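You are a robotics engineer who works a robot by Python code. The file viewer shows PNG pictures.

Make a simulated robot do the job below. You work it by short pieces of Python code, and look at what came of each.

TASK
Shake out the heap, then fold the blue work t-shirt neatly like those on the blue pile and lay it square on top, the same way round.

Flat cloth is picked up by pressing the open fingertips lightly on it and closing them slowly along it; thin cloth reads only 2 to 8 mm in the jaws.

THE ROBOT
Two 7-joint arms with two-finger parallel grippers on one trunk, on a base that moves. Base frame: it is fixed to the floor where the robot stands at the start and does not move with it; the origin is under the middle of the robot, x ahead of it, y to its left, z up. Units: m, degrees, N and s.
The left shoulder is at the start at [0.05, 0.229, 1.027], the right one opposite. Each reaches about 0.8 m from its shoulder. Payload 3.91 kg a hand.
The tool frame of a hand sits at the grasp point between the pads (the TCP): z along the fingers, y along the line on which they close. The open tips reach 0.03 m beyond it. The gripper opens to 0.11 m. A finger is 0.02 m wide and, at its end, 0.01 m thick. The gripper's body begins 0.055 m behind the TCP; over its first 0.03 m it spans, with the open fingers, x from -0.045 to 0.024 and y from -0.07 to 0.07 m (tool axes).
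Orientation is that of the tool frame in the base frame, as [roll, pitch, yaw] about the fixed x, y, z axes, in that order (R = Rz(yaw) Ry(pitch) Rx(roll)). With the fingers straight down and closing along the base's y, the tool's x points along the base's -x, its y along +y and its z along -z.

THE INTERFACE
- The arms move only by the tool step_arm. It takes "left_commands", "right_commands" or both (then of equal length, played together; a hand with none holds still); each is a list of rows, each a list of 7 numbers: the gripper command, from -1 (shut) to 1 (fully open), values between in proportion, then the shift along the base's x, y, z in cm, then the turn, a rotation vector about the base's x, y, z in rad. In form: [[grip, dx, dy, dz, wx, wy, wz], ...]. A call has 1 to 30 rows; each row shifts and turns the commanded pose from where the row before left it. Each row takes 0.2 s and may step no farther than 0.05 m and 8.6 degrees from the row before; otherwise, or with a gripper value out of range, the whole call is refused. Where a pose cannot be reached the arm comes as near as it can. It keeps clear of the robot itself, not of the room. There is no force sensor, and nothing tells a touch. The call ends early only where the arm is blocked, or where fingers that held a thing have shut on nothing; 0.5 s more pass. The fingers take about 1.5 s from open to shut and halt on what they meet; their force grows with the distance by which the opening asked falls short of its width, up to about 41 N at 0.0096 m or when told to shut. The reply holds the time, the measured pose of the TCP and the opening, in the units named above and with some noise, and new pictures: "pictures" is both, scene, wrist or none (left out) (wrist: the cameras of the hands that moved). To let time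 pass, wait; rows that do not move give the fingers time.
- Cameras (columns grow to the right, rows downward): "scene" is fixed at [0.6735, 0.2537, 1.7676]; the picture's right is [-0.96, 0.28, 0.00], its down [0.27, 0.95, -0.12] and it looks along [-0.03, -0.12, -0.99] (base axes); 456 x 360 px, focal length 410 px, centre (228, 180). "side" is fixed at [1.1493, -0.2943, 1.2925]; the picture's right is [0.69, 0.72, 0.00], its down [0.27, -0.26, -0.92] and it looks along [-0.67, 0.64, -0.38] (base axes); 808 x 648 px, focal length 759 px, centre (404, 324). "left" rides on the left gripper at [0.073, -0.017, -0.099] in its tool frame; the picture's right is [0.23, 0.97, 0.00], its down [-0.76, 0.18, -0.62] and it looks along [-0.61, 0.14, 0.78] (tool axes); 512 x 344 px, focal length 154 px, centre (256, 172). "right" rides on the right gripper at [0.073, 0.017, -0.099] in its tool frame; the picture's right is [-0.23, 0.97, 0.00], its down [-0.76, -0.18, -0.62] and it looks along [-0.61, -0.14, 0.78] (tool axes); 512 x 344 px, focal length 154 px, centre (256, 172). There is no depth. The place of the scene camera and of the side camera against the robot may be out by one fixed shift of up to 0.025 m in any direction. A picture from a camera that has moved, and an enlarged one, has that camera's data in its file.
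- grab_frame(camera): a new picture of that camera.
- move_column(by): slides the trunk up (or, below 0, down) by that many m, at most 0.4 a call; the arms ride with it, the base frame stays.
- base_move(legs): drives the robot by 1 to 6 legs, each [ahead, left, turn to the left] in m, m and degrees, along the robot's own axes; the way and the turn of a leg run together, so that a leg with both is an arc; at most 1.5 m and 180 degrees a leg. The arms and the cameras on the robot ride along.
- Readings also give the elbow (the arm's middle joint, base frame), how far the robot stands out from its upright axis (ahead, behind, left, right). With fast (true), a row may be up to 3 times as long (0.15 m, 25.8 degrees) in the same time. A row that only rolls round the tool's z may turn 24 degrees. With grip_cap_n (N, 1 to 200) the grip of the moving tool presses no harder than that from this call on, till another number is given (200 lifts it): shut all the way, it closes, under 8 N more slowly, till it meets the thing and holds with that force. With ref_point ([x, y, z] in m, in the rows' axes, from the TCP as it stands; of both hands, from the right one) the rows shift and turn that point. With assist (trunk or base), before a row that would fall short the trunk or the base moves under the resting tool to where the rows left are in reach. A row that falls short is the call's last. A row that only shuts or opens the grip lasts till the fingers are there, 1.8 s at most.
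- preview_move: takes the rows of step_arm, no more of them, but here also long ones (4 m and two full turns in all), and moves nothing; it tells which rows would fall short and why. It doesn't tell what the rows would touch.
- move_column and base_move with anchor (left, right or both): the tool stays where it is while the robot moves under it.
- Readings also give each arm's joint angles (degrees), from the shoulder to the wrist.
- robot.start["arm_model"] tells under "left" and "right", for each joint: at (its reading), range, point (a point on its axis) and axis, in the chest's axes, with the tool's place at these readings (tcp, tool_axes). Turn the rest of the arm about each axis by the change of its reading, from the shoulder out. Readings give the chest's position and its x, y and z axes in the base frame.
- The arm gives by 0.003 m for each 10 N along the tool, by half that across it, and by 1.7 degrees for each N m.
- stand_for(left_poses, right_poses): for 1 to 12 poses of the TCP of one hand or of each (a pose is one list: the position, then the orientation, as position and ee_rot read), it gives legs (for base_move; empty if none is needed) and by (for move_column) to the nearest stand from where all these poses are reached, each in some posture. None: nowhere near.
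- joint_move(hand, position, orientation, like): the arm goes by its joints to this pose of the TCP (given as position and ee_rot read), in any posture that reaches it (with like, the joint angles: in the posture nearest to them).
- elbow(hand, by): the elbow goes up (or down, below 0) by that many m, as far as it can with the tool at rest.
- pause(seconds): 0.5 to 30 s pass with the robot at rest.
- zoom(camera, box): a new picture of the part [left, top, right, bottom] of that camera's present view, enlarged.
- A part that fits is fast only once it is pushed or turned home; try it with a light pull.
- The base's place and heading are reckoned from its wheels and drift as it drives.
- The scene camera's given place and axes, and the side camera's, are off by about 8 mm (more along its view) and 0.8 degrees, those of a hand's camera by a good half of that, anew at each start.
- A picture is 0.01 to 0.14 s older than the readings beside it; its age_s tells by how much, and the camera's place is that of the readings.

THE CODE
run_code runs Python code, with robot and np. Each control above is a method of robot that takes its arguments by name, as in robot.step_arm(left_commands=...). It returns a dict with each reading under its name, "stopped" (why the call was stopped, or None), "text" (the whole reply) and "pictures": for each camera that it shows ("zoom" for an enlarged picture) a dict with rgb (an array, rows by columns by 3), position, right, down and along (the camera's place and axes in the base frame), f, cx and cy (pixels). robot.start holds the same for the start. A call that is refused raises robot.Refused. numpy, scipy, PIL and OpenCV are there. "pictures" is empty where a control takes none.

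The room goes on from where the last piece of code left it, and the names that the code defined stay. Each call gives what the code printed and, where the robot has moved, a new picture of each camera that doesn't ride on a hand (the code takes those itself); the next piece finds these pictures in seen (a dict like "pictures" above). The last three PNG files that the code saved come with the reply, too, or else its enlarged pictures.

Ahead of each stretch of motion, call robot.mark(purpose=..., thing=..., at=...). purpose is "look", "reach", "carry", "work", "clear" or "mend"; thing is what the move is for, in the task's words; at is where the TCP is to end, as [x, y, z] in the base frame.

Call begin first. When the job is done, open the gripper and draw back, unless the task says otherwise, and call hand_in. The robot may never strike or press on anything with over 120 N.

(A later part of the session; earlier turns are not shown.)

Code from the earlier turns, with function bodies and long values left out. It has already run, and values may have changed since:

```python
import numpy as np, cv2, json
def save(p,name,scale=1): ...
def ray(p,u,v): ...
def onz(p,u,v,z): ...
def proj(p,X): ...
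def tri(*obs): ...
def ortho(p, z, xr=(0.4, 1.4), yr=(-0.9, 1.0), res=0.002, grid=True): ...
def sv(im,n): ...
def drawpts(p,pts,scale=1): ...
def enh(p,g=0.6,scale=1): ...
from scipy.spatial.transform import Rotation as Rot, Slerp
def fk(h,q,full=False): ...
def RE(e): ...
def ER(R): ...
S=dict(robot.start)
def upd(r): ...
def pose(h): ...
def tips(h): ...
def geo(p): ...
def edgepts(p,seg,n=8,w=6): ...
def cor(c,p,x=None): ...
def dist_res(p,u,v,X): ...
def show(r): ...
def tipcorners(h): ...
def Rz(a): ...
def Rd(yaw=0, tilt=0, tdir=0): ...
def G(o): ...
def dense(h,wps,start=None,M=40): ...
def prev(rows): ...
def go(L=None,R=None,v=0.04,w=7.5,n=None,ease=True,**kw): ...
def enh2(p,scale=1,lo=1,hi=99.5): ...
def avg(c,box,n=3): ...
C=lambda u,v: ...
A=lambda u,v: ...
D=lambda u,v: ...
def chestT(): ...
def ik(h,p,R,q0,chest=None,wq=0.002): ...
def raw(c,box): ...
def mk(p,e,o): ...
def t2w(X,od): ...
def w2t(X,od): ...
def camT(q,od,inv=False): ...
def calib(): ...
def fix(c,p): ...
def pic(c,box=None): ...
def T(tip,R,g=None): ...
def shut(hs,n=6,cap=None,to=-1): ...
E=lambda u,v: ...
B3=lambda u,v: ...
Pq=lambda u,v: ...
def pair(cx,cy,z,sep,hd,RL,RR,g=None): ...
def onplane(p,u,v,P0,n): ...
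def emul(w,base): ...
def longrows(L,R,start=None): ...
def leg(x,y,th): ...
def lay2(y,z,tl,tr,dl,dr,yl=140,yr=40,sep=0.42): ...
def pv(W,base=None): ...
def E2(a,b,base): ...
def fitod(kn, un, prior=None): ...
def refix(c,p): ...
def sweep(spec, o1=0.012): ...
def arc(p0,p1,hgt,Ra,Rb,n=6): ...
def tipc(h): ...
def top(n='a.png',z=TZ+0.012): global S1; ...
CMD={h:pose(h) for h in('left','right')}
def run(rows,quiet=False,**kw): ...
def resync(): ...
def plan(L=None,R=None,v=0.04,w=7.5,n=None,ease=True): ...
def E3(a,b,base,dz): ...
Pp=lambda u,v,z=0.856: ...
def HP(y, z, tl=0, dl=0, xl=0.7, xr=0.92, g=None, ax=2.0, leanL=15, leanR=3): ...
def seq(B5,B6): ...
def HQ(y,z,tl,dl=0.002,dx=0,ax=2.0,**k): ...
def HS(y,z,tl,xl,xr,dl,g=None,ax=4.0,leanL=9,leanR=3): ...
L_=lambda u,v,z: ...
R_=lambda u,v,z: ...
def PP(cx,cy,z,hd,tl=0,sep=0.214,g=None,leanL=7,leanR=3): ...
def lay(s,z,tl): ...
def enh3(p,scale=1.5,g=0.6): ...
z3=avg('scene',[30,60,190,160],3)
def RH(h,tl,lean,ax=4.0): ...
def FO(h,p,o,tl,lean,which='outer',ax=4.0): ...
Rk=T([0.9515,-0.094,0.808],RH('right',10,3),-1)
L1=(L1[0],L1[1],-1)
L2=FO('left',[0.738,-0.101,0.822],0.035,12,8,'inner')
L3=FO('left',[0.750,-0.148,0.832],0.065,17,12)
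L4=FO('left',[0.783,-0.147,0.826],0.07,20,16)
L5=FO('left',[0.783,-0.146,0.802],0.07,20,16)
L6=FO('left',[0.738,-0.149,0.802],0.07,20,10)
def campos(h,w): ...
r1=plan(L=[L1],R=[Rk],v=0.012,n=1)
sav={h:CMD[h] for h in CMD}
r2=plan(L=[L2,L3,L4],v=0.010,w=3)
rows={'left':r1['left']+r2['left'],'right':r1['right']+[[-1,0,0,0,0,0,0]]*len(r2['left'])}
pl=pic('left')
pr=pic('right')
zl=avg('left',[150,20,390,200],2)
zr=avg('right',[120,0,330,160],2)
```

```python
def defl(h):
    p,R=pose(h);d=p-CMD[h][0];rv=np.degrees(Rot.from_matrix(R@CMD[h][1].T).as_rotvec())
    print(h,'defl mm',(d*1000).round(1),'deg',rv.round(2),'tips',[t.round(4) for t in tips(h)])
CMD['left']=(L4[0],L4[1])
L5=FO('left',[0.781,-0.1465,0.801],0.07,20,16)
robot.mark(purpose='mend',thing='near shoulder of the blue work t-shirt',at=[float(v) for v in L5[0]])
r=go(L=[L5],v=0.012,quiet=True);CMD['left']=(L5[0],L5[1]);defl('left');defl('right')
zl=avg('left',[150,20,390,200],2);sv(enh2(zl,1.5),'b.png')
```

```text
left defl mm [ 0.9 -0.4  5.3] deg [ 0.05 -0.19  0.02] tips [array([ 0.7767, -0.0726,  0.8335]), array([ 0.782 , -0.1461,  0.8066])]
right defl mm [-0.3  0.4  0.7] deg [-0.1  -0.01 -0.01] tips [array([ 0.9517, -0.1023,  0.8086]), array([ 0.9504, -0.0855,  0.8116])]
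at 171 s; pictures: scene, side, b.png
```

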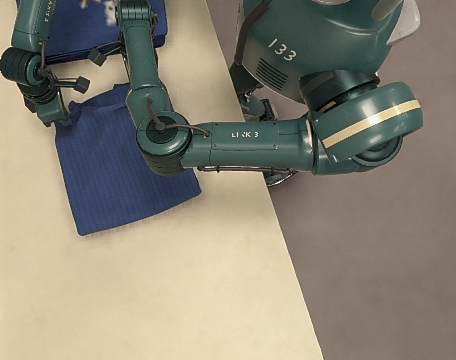

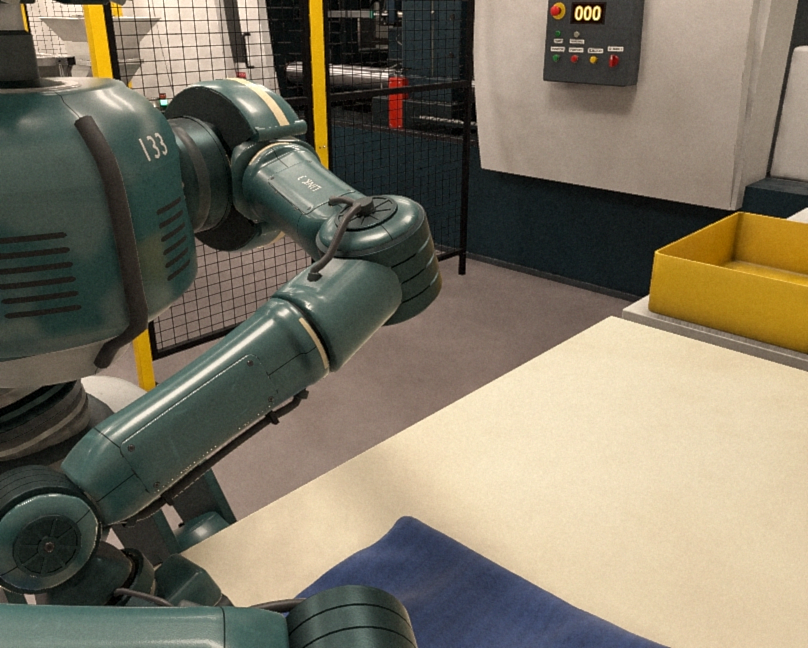

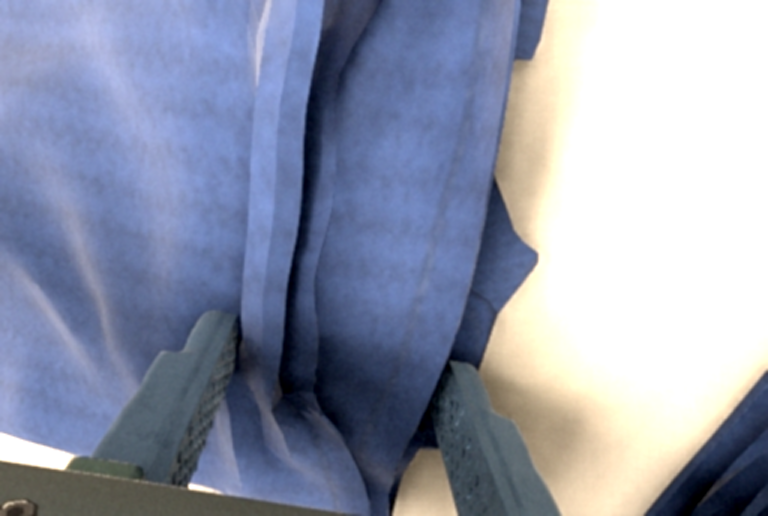

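```python
La=FO('left',[0.779,-0.147,0.804],0.07,20,16);Lb=FO('left',[0.758,-0.149,0.8037],0.07,20,13)
r=go(L=[La,Lb],v=0.008,quiet=True);CMD['left']=(Lb[0],Lb[1]);defl('left');print(S['right_opening'])
pl=pic('left');zl=avg('left',[150,20,390,200],2);sv(enh2(zl,1.5),'b.png')
sv(ortho(pl,0.804,xr=(0.66,0.90),yr=(-0.22,0.0),res=0.0004),'a.png')
```

```text
left defl mm [ 1.3 -0.3  2.2] deg [-0.28 -0.29  0.25] tips [array([ 0.7539, -0.0749,  0.8328]), array([ 0.7595, -0.1488,  0.8062])]
0.0071
at 172 s; pictures: scene, side, b.png, a.png
```

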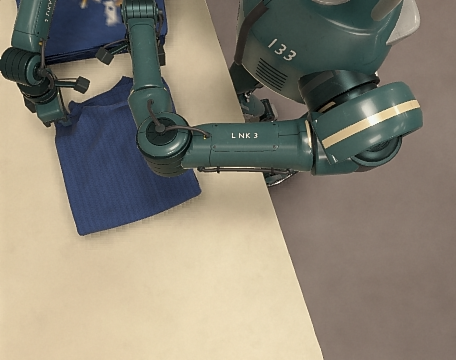

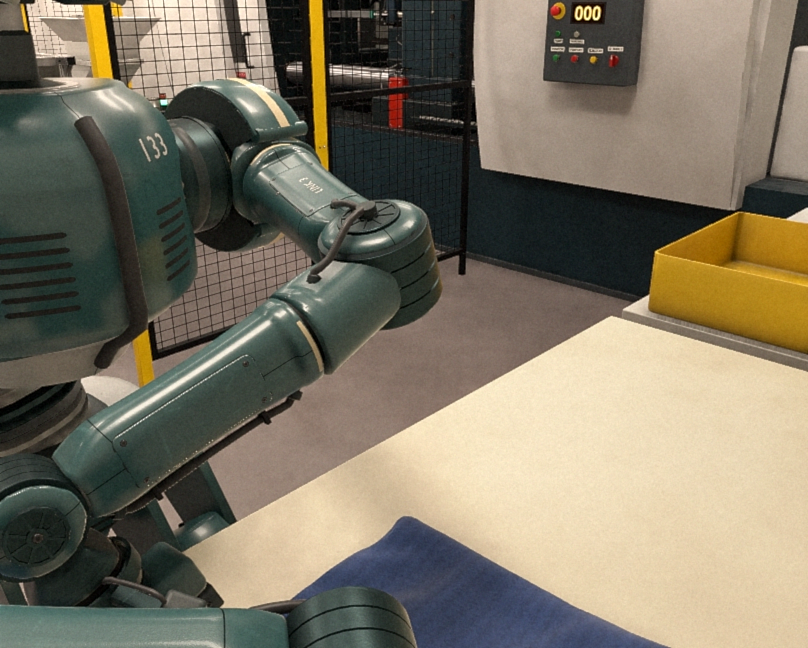

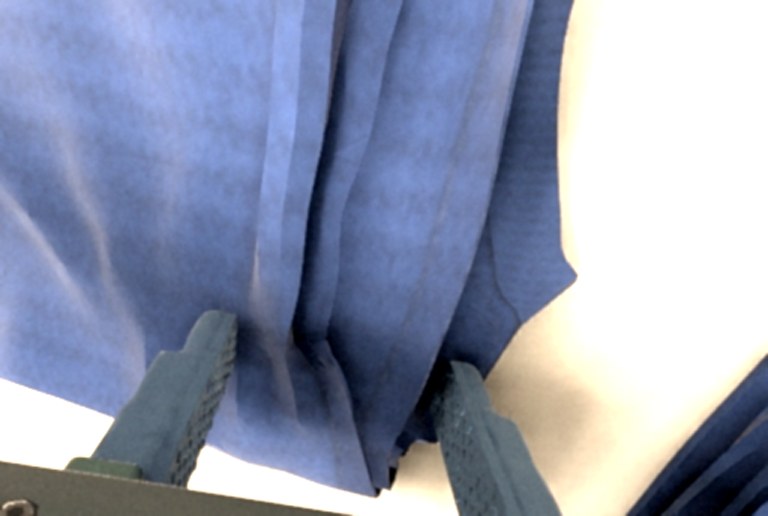

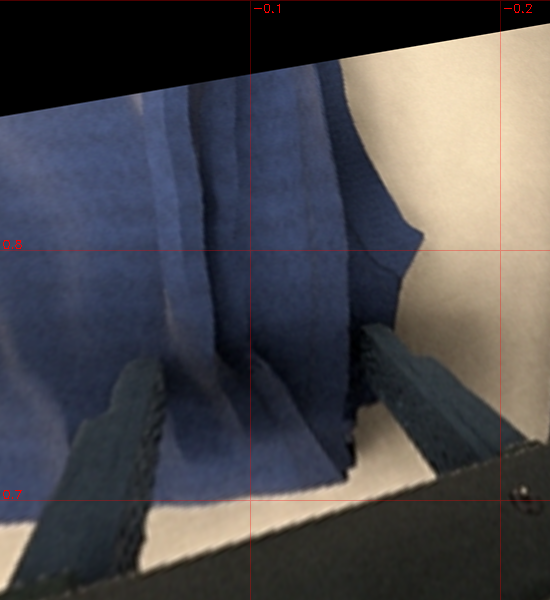

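```python
Lc=FO('left',[0.735,-0.150,0.8034],0.07,20,9)
robot.mark(purpose='mend',thing='near shoulder of the blue work t-shirt',at=[float(v) for v in Lc[0]])
r=go(L=[Lc],v=0.008,quiet=True);CMD['left']=(Lc[0],Lc[1]);defl('left');print(S['right_opening'])
pl=pic('left');pr=pic('right');zl=avg('left',[150,20,390,200],2);zr=avg('right',[120,0,330,160],2)
sv(np.hstack([enh2(zl,1.5),enh2(zr,1.5)]),'b.png')
sv(np.hstack([ortho(pl,0.804,xr=(0.66,0.90),yr=(-0.22,0.0),res=0.0004),ortho(pr,0.804,xr=(0.78,1.02),yr=(-0.22,0.0),res=0.0004)]),'a.png');top('c.png')
```

```text
left defl mm [1.4 0.  1.8] deg [-0.22 -0.45  0.27] tips [array([ 0.7311, -0.0756,  0.8322]), array([ 0.7368, -0.1495,  0.8055])]
0.0071
at 173 s; pictures: scene, side, b.png, a.png, c.png
```

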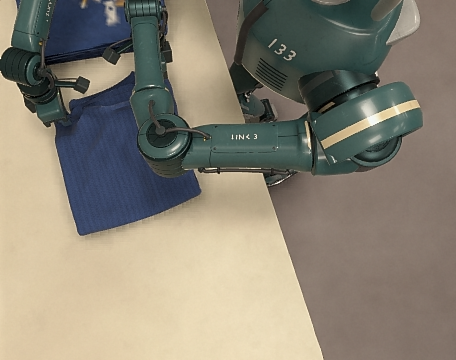

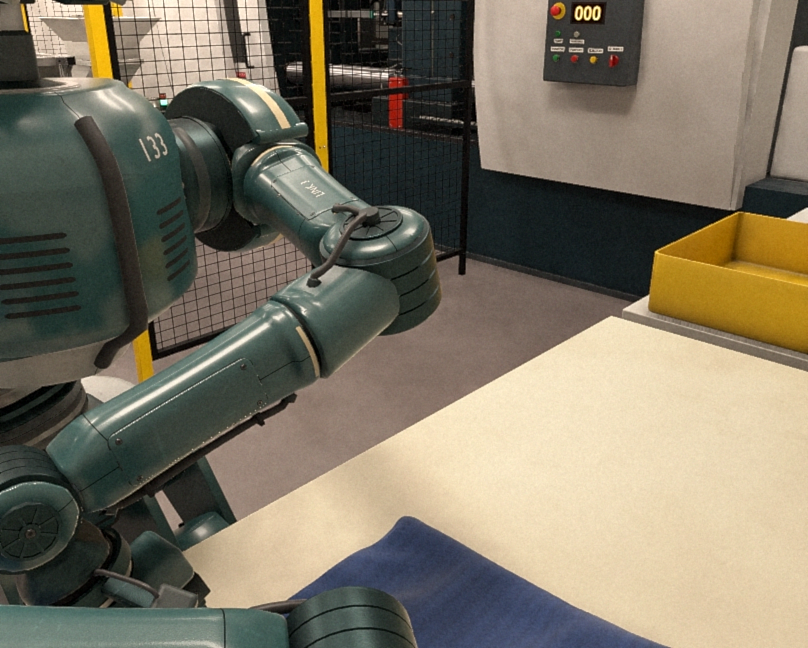

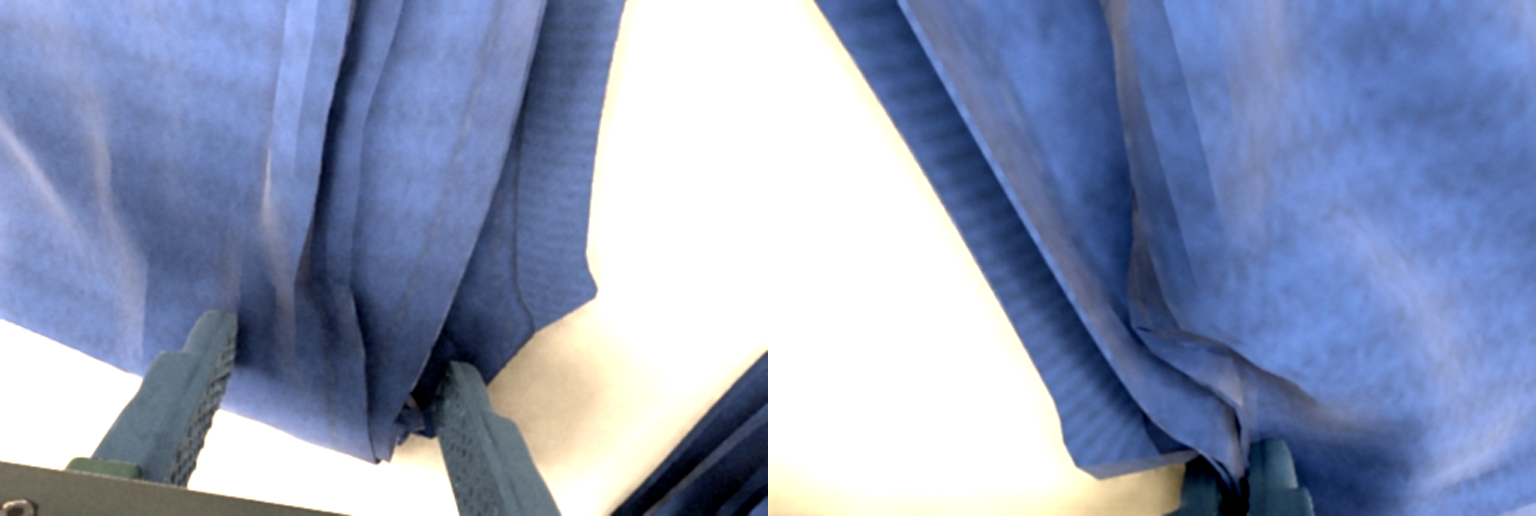

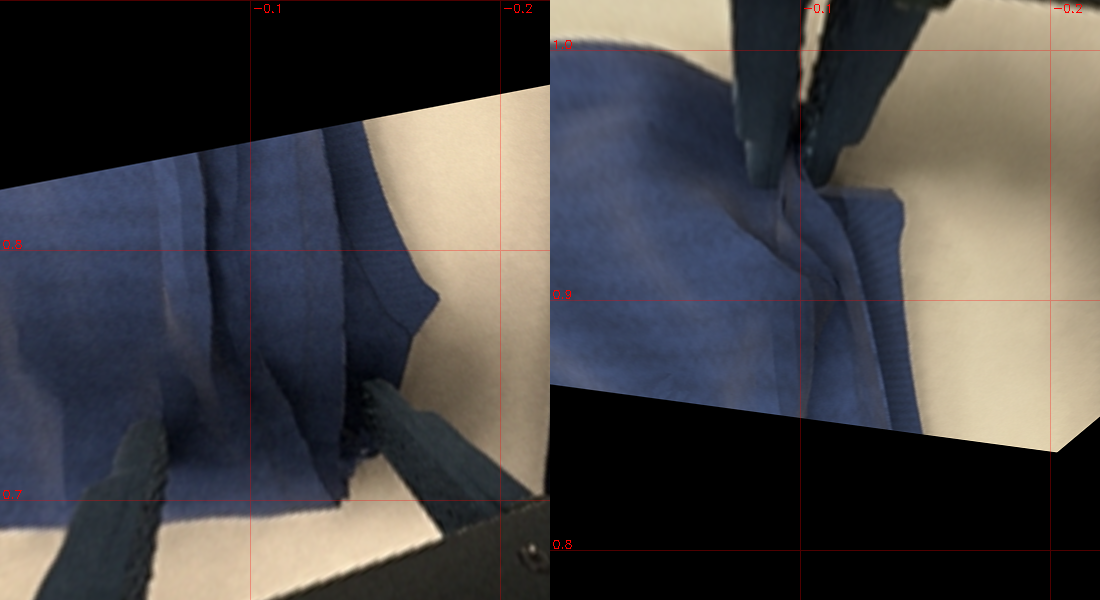

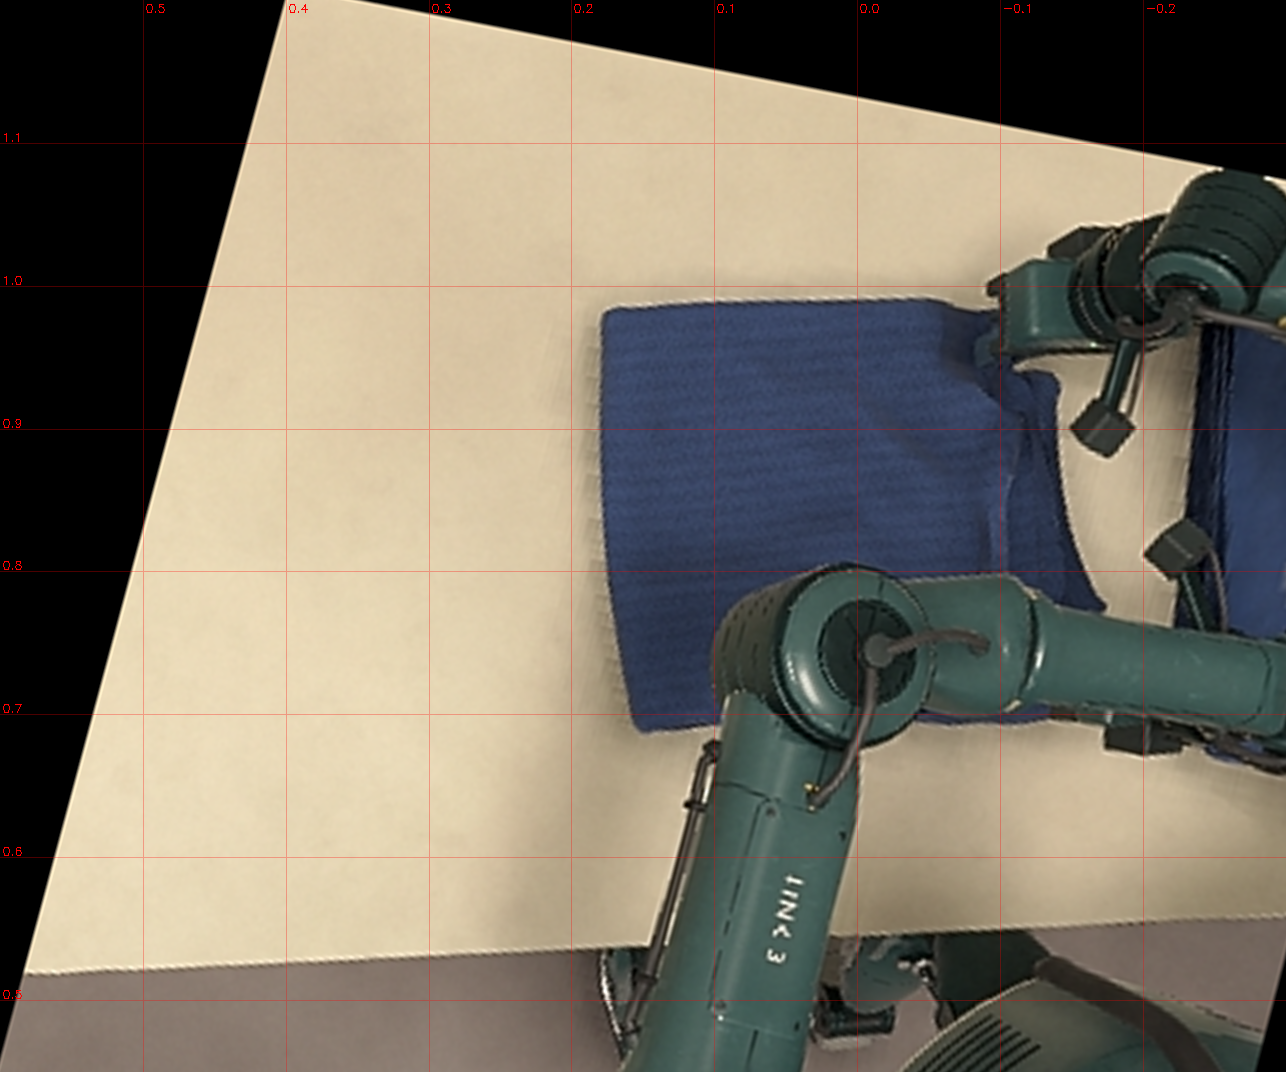

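```python
po=[0.736,-0.150,0.8030]
Ld=FO('left',po,0.056,14,8);Le=FO('left',po,0.048,6.2,7)
robot.mark(purpose='mend',thing='near shoulder and hem of the blue work t-shirt',at=[float(v) for v in Le[0]])
r=go(L=[Ld,Le],v=0.01,w=3.5,quiet=True,ease=False);CMD['left']=(Le[0],Le[1]);defl('left');print(S['left_opening'],S['right_opening'])
pl=pic('left');zl=avg('left',[170,40,370,190],2);sv(enh2(zl,1.8),'b.png')
```

```text
left defl mm [0.5 0.3 2.2] deg [ 0.04  0.16 -0.13] tips [array([ 0.7326, -0.0933,  0.8113]), array([ 0.7363, -0.1485,  0.8053])]
0.0456 0.0071
at 174 s; pictures: scene, side, b.png
```

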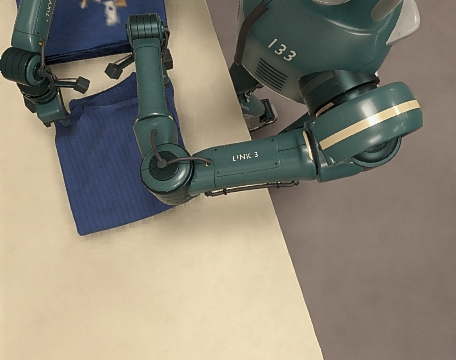

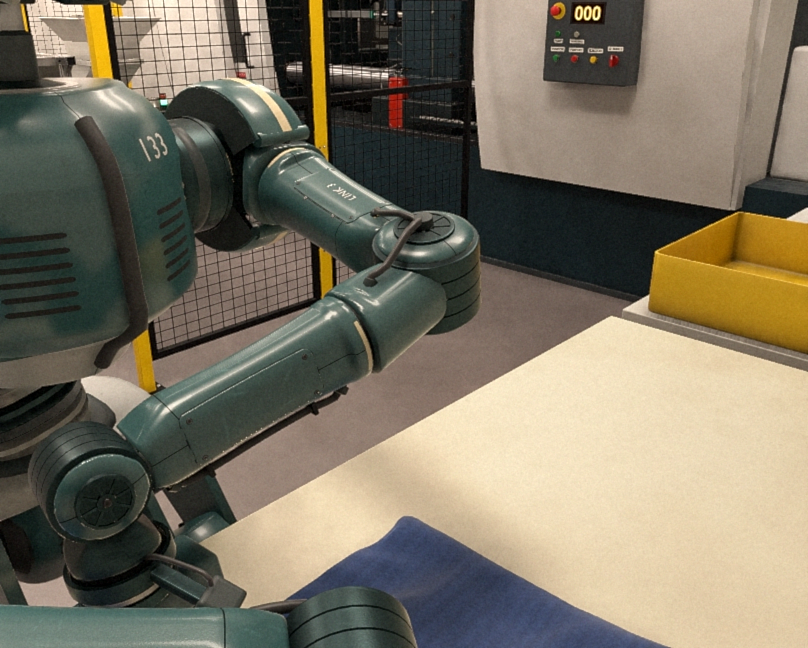

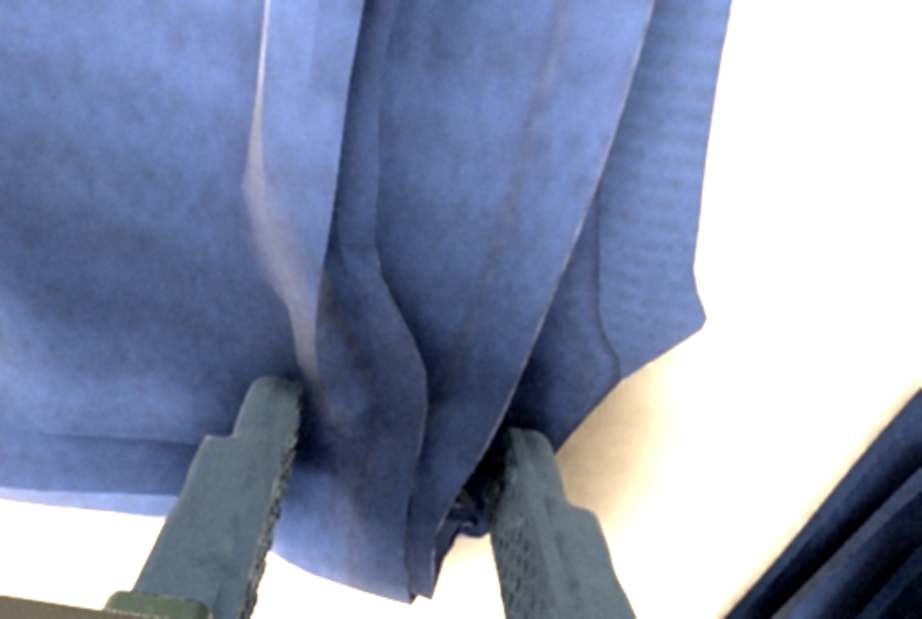

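```python
pi_=[0.7325,-0.0932,0.8088]
def rows_to(h,Ws):
    p,R=CMD[h];rr=[]
    for w in Ws:
        rr.append([w[2],*((w[0]-p)*100),*Rot.from_matrix(w[1]@R.T).as_rotvec()]);p,R=w[0],w[1]
    return [[float(x) for x in r_] for r_ in rr]
Ws=[FO('left',pi_,o,t,7,'inner') for o,t in[(0.040,7.4),(0.032,8.9),(0.024,11)]]
r=run({'left':rows_to('left',Ws)},quiet=True);CMD['left']=Ws[-1][:2];defl('left');print(S['left_opening'])
zl=avg('left',[190,60,350,180],2);sv(enh2(zl,1.8),'b.png')
```

```text
left defl mm [ 0.5 -1.   2.8] deg [-0.29  0.16 -0.19] tips [array([ 0.733 , -0.0946,  0.8115]), array([ 0.7352, -0.1275,  0.8052])]
0.0236
at 176 s; pictures: scene, side, b.png
```

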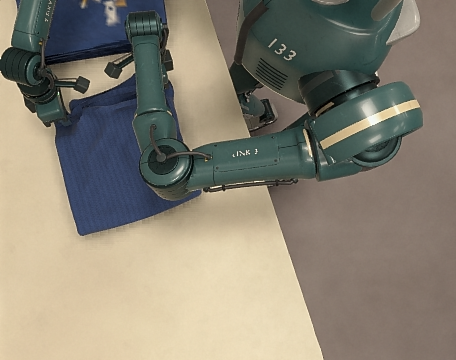

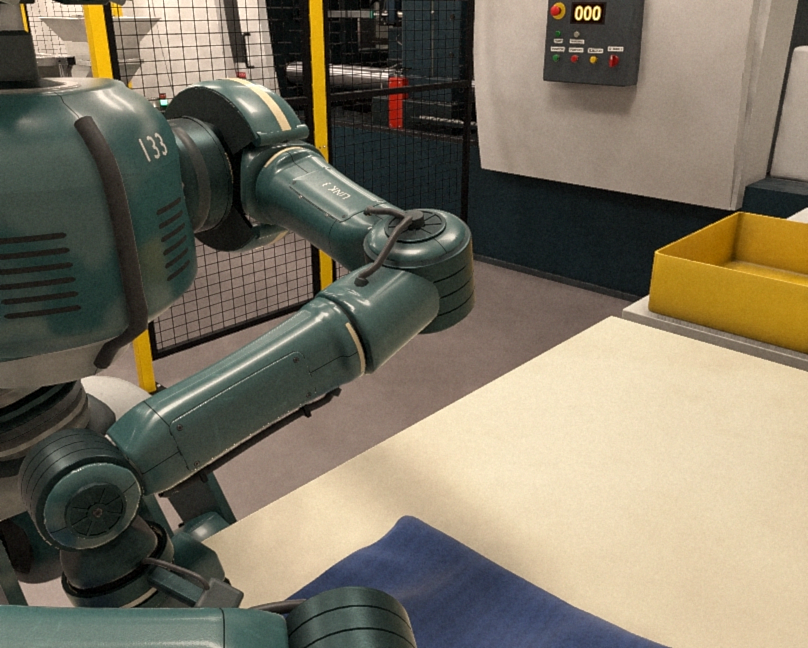

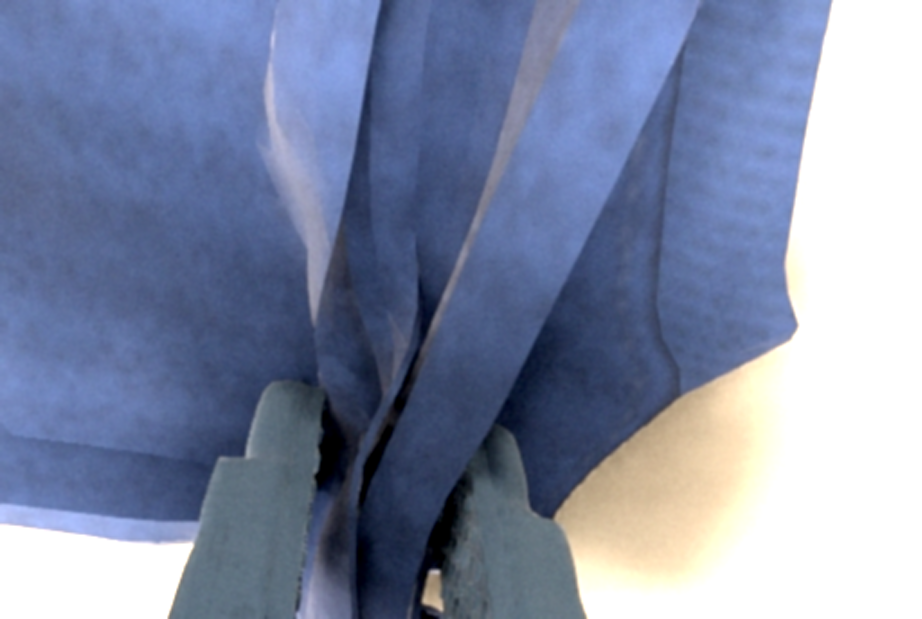

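```python
for n,(u,v) in dict(tip=(797,330),base=(680,397),mid=(600,465),edge=(555,515)).items(): print(n,onz(zl,u/1.8,v/1.8,0.803))
pl=pic('left');sv(ortho(pl,0.804,xr=(0.68,0.84),yr=(-0.20,-0.04),res=0.00025),'a.png')
z2=avg('left',[225,110,315,170],3);sv(enh3(z2,1.8,0.5),'b.png')
```

```text
tip [ 0.7784 -0.169   0.803 ]
base [ 0.762  -0.1567  0.803 ]
mid [ 0.7457 -0.1491  0.803 ]
edge [ 0.7333 -0.1454  0.803 ]
at 176 s; pictures: a.png, b.png
```

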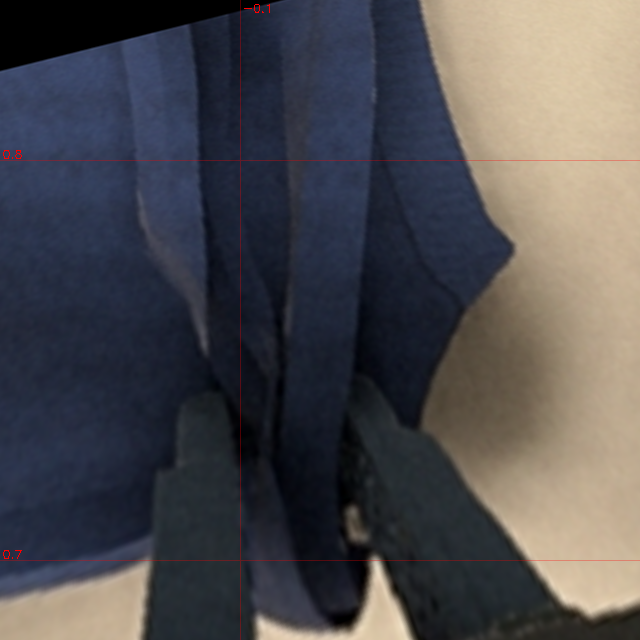

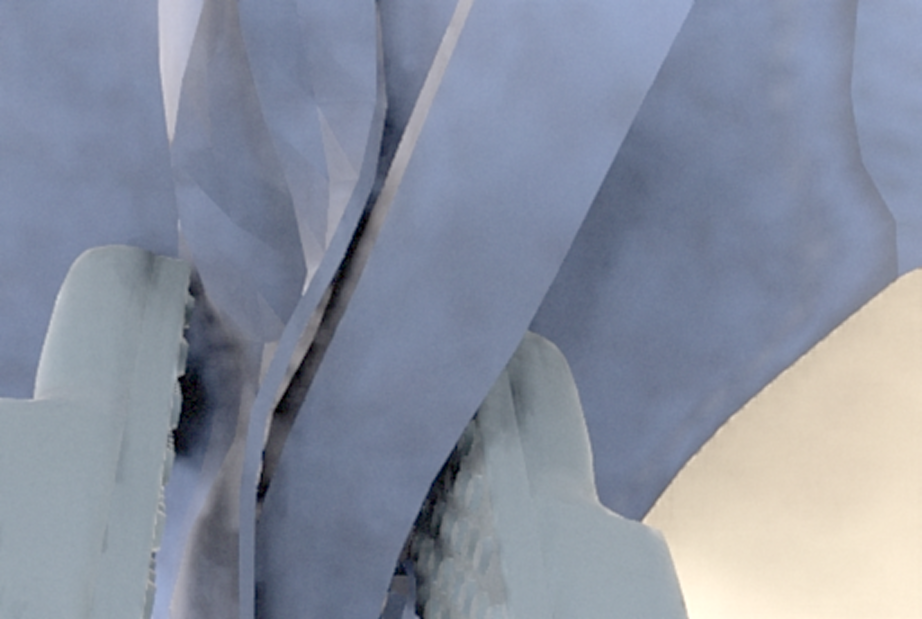

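```python
pi2=[0.7325,-0.0932,0.8072]
Ws=[FO('left',pi2,o,t,7,'inner') for o,t in[(0.024,12),(0.018,14.5),(0.013,17.5),(0.009,20)]]
Ws[-1]=(Ws[-1][0],Ws[-1][1],-1)
rr=rows_to('left',Ws)+[[-1,0,0,0,0,0,0]]
r=run({'left':rr},quiet=True);CMD['left']=Ws[-1][:2];defl('left');print(S['left_opening'],r['stopped'],S['left_joint angles'])
pl=pic('left');sv(ortho(pl,0.804,xr=(0.68,0.84),yr=(-0.20,-0.04),res=0.00025),'a.png')
z2=avg('left',[210,90,330,170],3);sv(enh3(z2,1.8,0.6),'b.png')
```

```text
left defl mm [-0.3 -0.5  5.1] deg [ 0.16 -0.02 -0.08] tips [array([ 0.7323, -0.0939,  0.8122]), array([ 0.7335, -0.1111,  0.8059])]
0.0084 None [83.6, -17.5, -108.0, 83.9, -98.5, 94.4, 98.0]
at 177 s; pictures: scene, side, a.png, b.png
```

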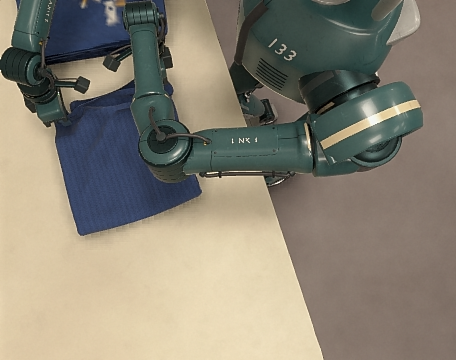

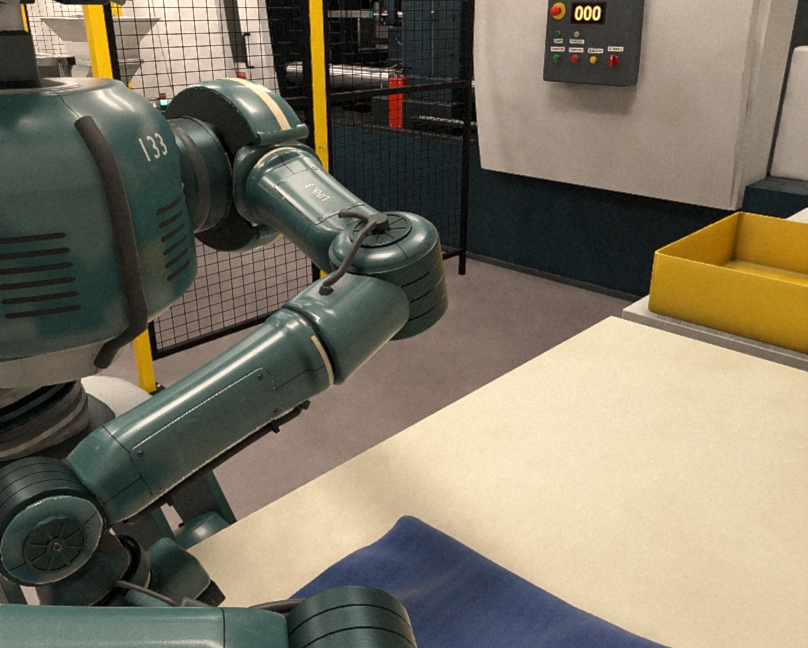

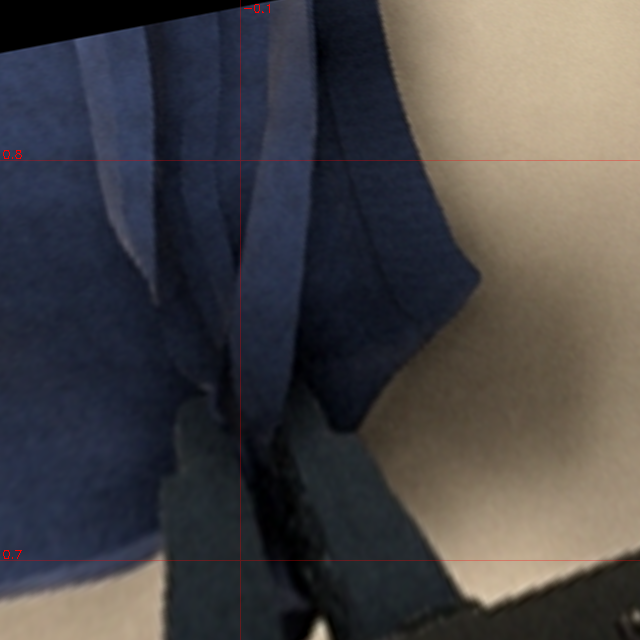

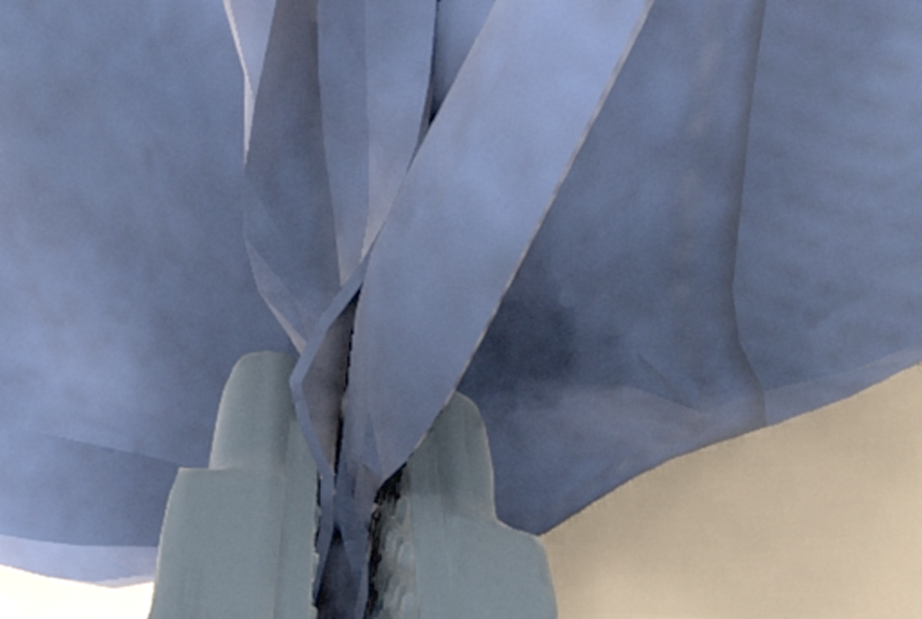

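```python
def PQ(cx,cy,z,hd,tl=0,sep=0.218,g=None,dz=0.0,da=0.0,tlL=None):
    # hd: heading of the pair (left hand at +90); dz: left hand higher by; da: left hand farther along the heading by
    Z=Rz(hd-90);X=lambda t:Rot.from_euler('x',t,degrees=True).as_matrix()
    u=np.array([-np.sin(np.radians(hd)),np.cos(np.radians(hd)),0])*sep/2;c=np.array([cx,cy,z]);f=np.array([np.cos(np.radians(hd)),np.sin(np.radians(hd)),0])
    return T(c+u+f*da/2+[0,0,0.004+dz/2],Z@X(tl if tlL is None else tlL)@Rd(180,7,0),g),T(c-u-f*da/2-[0,0,dz/2],Z@X(tl)@Rd(0,3,0),g)
print(tipc('left'),tipc('right'))
W=[PQ(0.842,-0.096,0.83,94,10,da=0.007,tlL=18),PQ(0.841,-0.085,0.885,94,10,da=0.006,tlL=13)]
robot.mark(purpose='carry',thing='folded blue work t-shirt',at=[float(v) for v in W[-1][0][0]])
r=go(L=[w[0] for w in W],R=[w[1] for w in W],v=0.022)
pl=pic('left');pr=pic('right');zl=avg('left',[170,20,380,180],2);zr=avg('right',[130,20,340,180],2)
sv(np.hstack([enh2(pl,1.6),enh2(pr,1.6)]),'a.png');sv(np.hstack([enh2(zl,1.5),enh2(zr,1.5)]),'b.png')
```

```text
[ 0.7329 -0.1025  0.809 ] [ 0.9512 -0.0941  0.8097]
stopped: None | t 178.9
left [0.7296, -0.0961, 0.9186] [-166.6, -6.7, 2.2] open 0.0081 q [91.4, -8.4, -97.7, 96.8, -93.9, 96.3, 100.1] elb [0.726, 0.156, 1.1441]
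right [0.9489, -0.0846, 0.9133] [170.3, 2.8, -176.5] open 0.0068 q [88.9, 28.9, -95.4, 81.4, -87.1, 74.4, -123.7] elb [0.777, -0.3669, 1.132]
base [0.4001, -0.0562, 8.3] chest [0.3993, -0.0556, 1.1389]
at 179 s; pictures: scene, side, a.png, b.png
```

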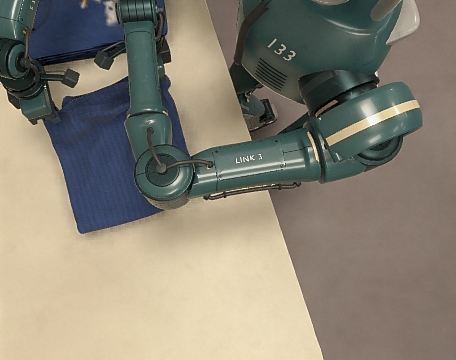

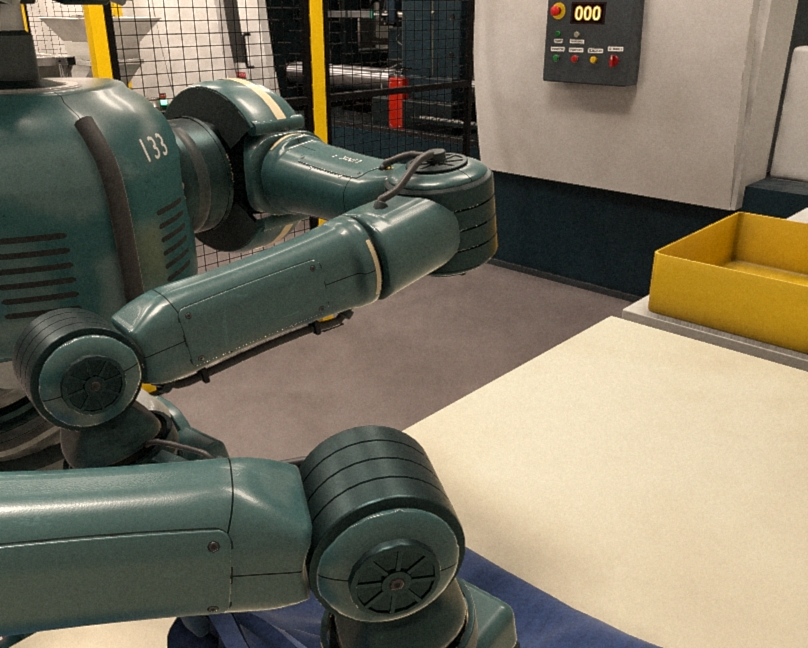

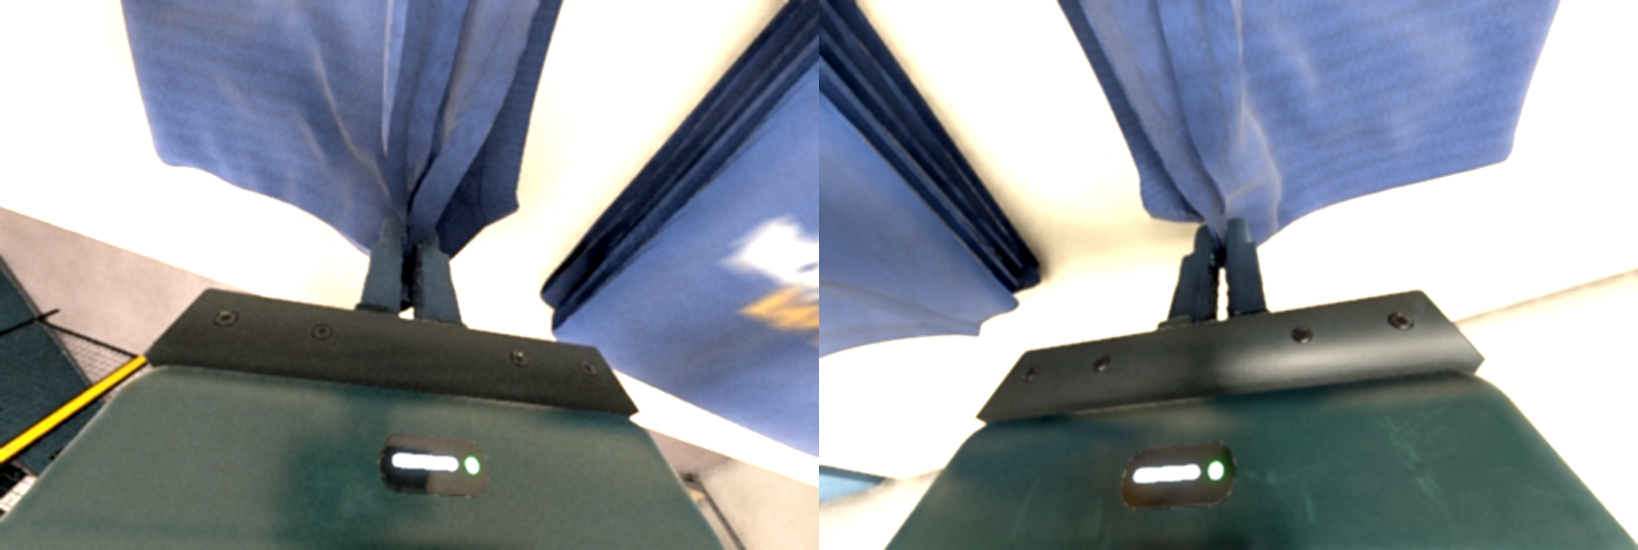

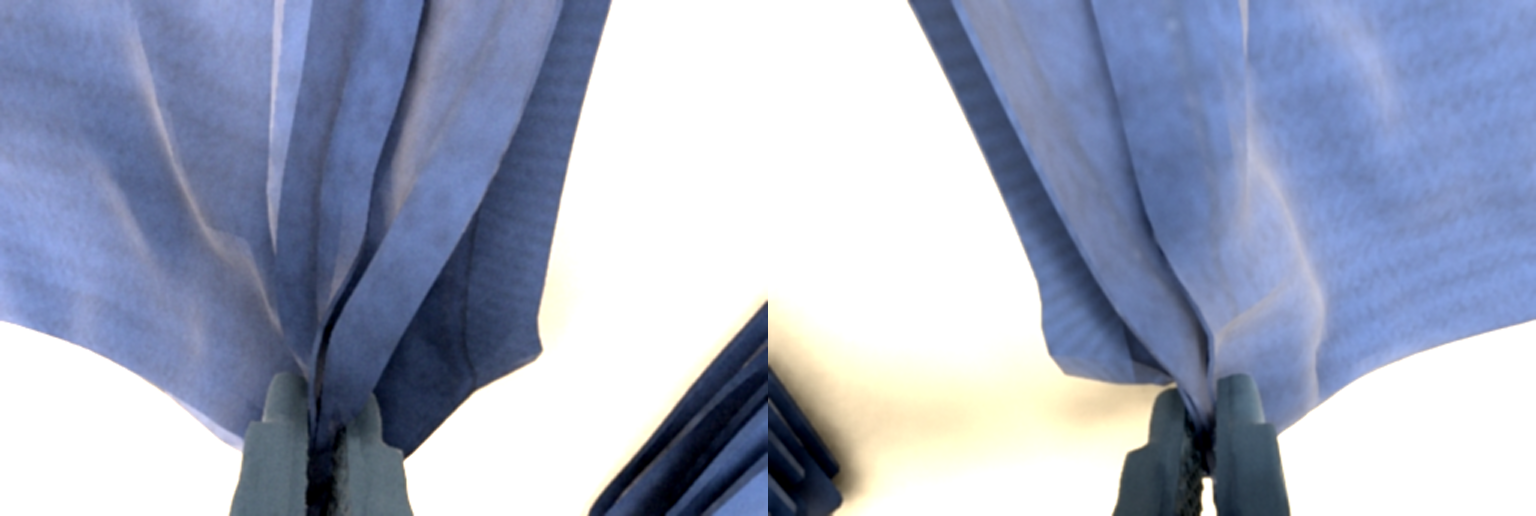

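```python
b=S['robot x, y, heading'];c=np.array([b[0],b[1],0])+Rz(b[2])@np.array([0.285,-0.033,0])
W=[PQ(0.838,-0.05,0.96,94,8,da=0.004,dz=-0.008),PQ(0.83,0.0,1.05,92,4,dz=-0.014),PQ(0.805,0.02,1.13,80,0,dz=-0.016),PQ(0.745,0.005,1.18,46,-4,dz=-0.016),PQ(c[0],c[1],1.19,b[2],-6,dz=-0.016)]
rows=plan(L=[w[0] for w in W],R=[w[1] for w in W],v=0.028,w=5.5)
p=prev(rows);print(len(rows['left']))
if 'every row' in p['text']:
    robot.mark(purpose='carry',thing='folded blue work t-shirt',at=[float(v) for v in W[-1][0][0]])
    r=run(rows)
    pl=pic('left');pr=pic('right')
    sv(np.hstack([enh2(pl,1.6),enh2(pr,1.6)]),'a.png')
```

```text
every row is in reach
25
stopped: None | t 184.6
left [0.6741, 0.0637, 1.2152] [173.7, -6.7, -80.6] open 0.0074 q [119.5, 31.6, -70.8, 108.0, -46.1, 105.2, 1.5] elb [0.629, 0.3559, 1.279]
right [0.7057, -0.1537, 1.2272] [-174.2, 3.1, 98.8] open 0.0065 q [148.7, 36.9, -104.3, 107.8, -35.2, 103.2, -21.2] elb [0.6422, -0.425, 1.3582]
base [0.4001, -0.0562, 8.3] chest [0.3994, -0.0557, 1.1386]
at 185 s; pictures: scene, side, a.png
```

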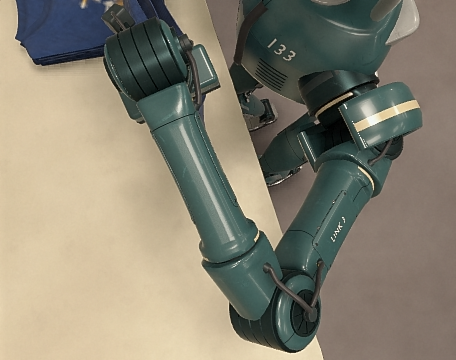

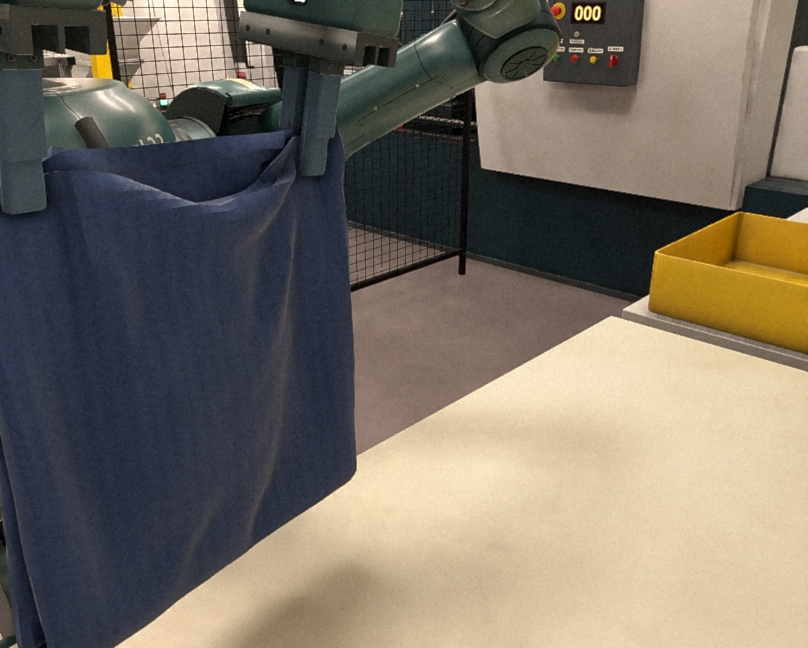

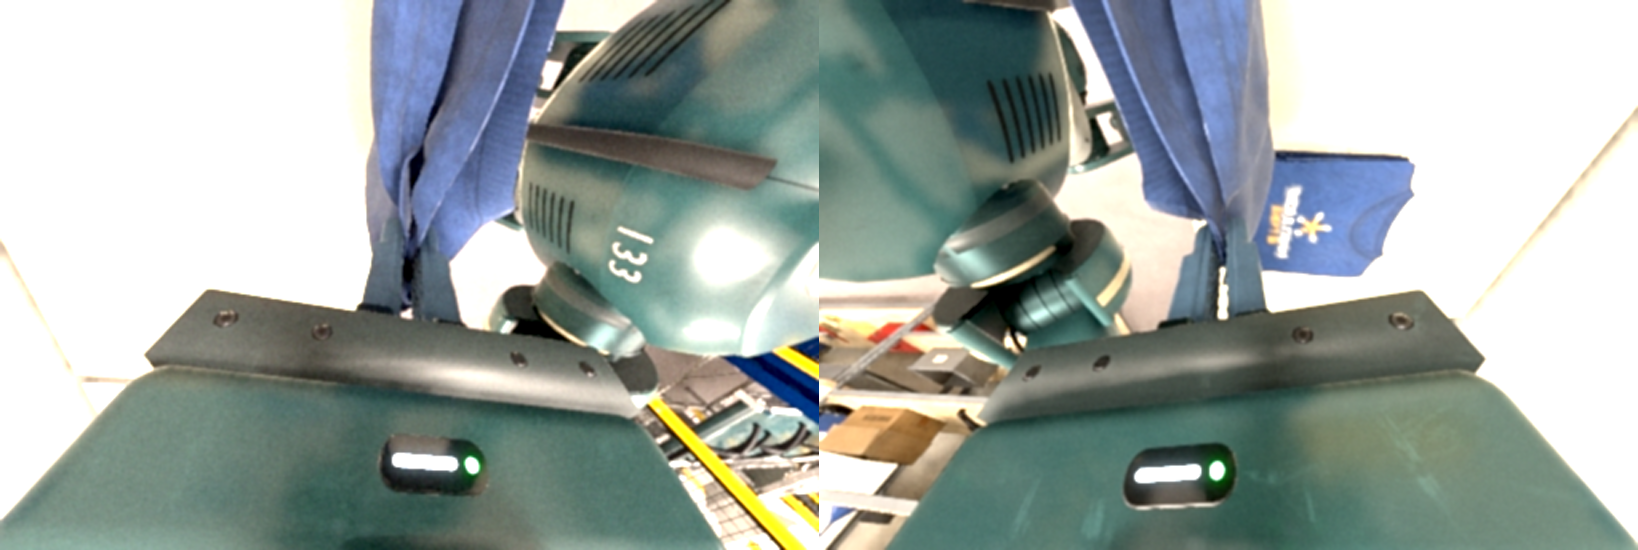

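```python
sd=pic('side');tL,tR=tipc('left'),tipc('right');print(tL,tR,proj(sd,tL),proj(sd,tR))
n=np.array([np.cos(np.radians(8.3)),np.sin(np.radians(8.3)),0]);c0=(tL+tR)/2
def onpl(p,u,v,c,n):
    o,d=ray(p,u,v);return o+d*((c-o)@n)/(d@n)
for uv in[(356,470),(300,505),(240,553),(170,607),(120,642),(343,140),(350,290),(0,440),(20,645)]:
    X=onpl(sd,*uv,c0+n*0.005,n);print(uv,X.round(3),'lat',round(float((X-c0)@np.array([-n[1],n[0],0])),3))
zp=avg('right',[260,80,400,190],3);sv(enh2(zp,2),'a.png')
zs=avg('scene',[0,0,150,110],3);sv(enh2(zs,2),'b.png')
sv(np.hstack([ortho(zp,0.856,xr=(0.6,1.08),yr=(-0.56,-0.16),res=0.0006),ortho(zs,0.856,xr=(0.6,1.08),yr=(-0.56,-0.16),res=0.0006)]),'c.png')
```

```text
[0.6714 0.0597 1.1856] [ 0.703  -0.1558  1.1974] [306.1333 164.8919] [ 23.4676 202.2398]
(356, 470) [0.671 0.101 0.895] lat 0.15
(300, 505) [0.681 0.027 0.898] lat 0.076
(240, 553) [ 0.691 -0.041  0.891] lat 0.007
(170, 607) [ 0.701 -0.108  0.886] lat -0.061
(120, 642) [ 0.707 -0.15   0.886] lat -0.103
(343, 140) [0.671 0.097 1.2  ] lat 0.146
(350, 290) [0.671 0.1   1.075] lat 0.149
(0, 440) [ 0.714 -0.196  1.07 ] lat -0.15
(20, 645) [ 0.716 -0.211  0.933] lat -0.166
at 185 s; pictures: a.png, b.png, c.png
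```

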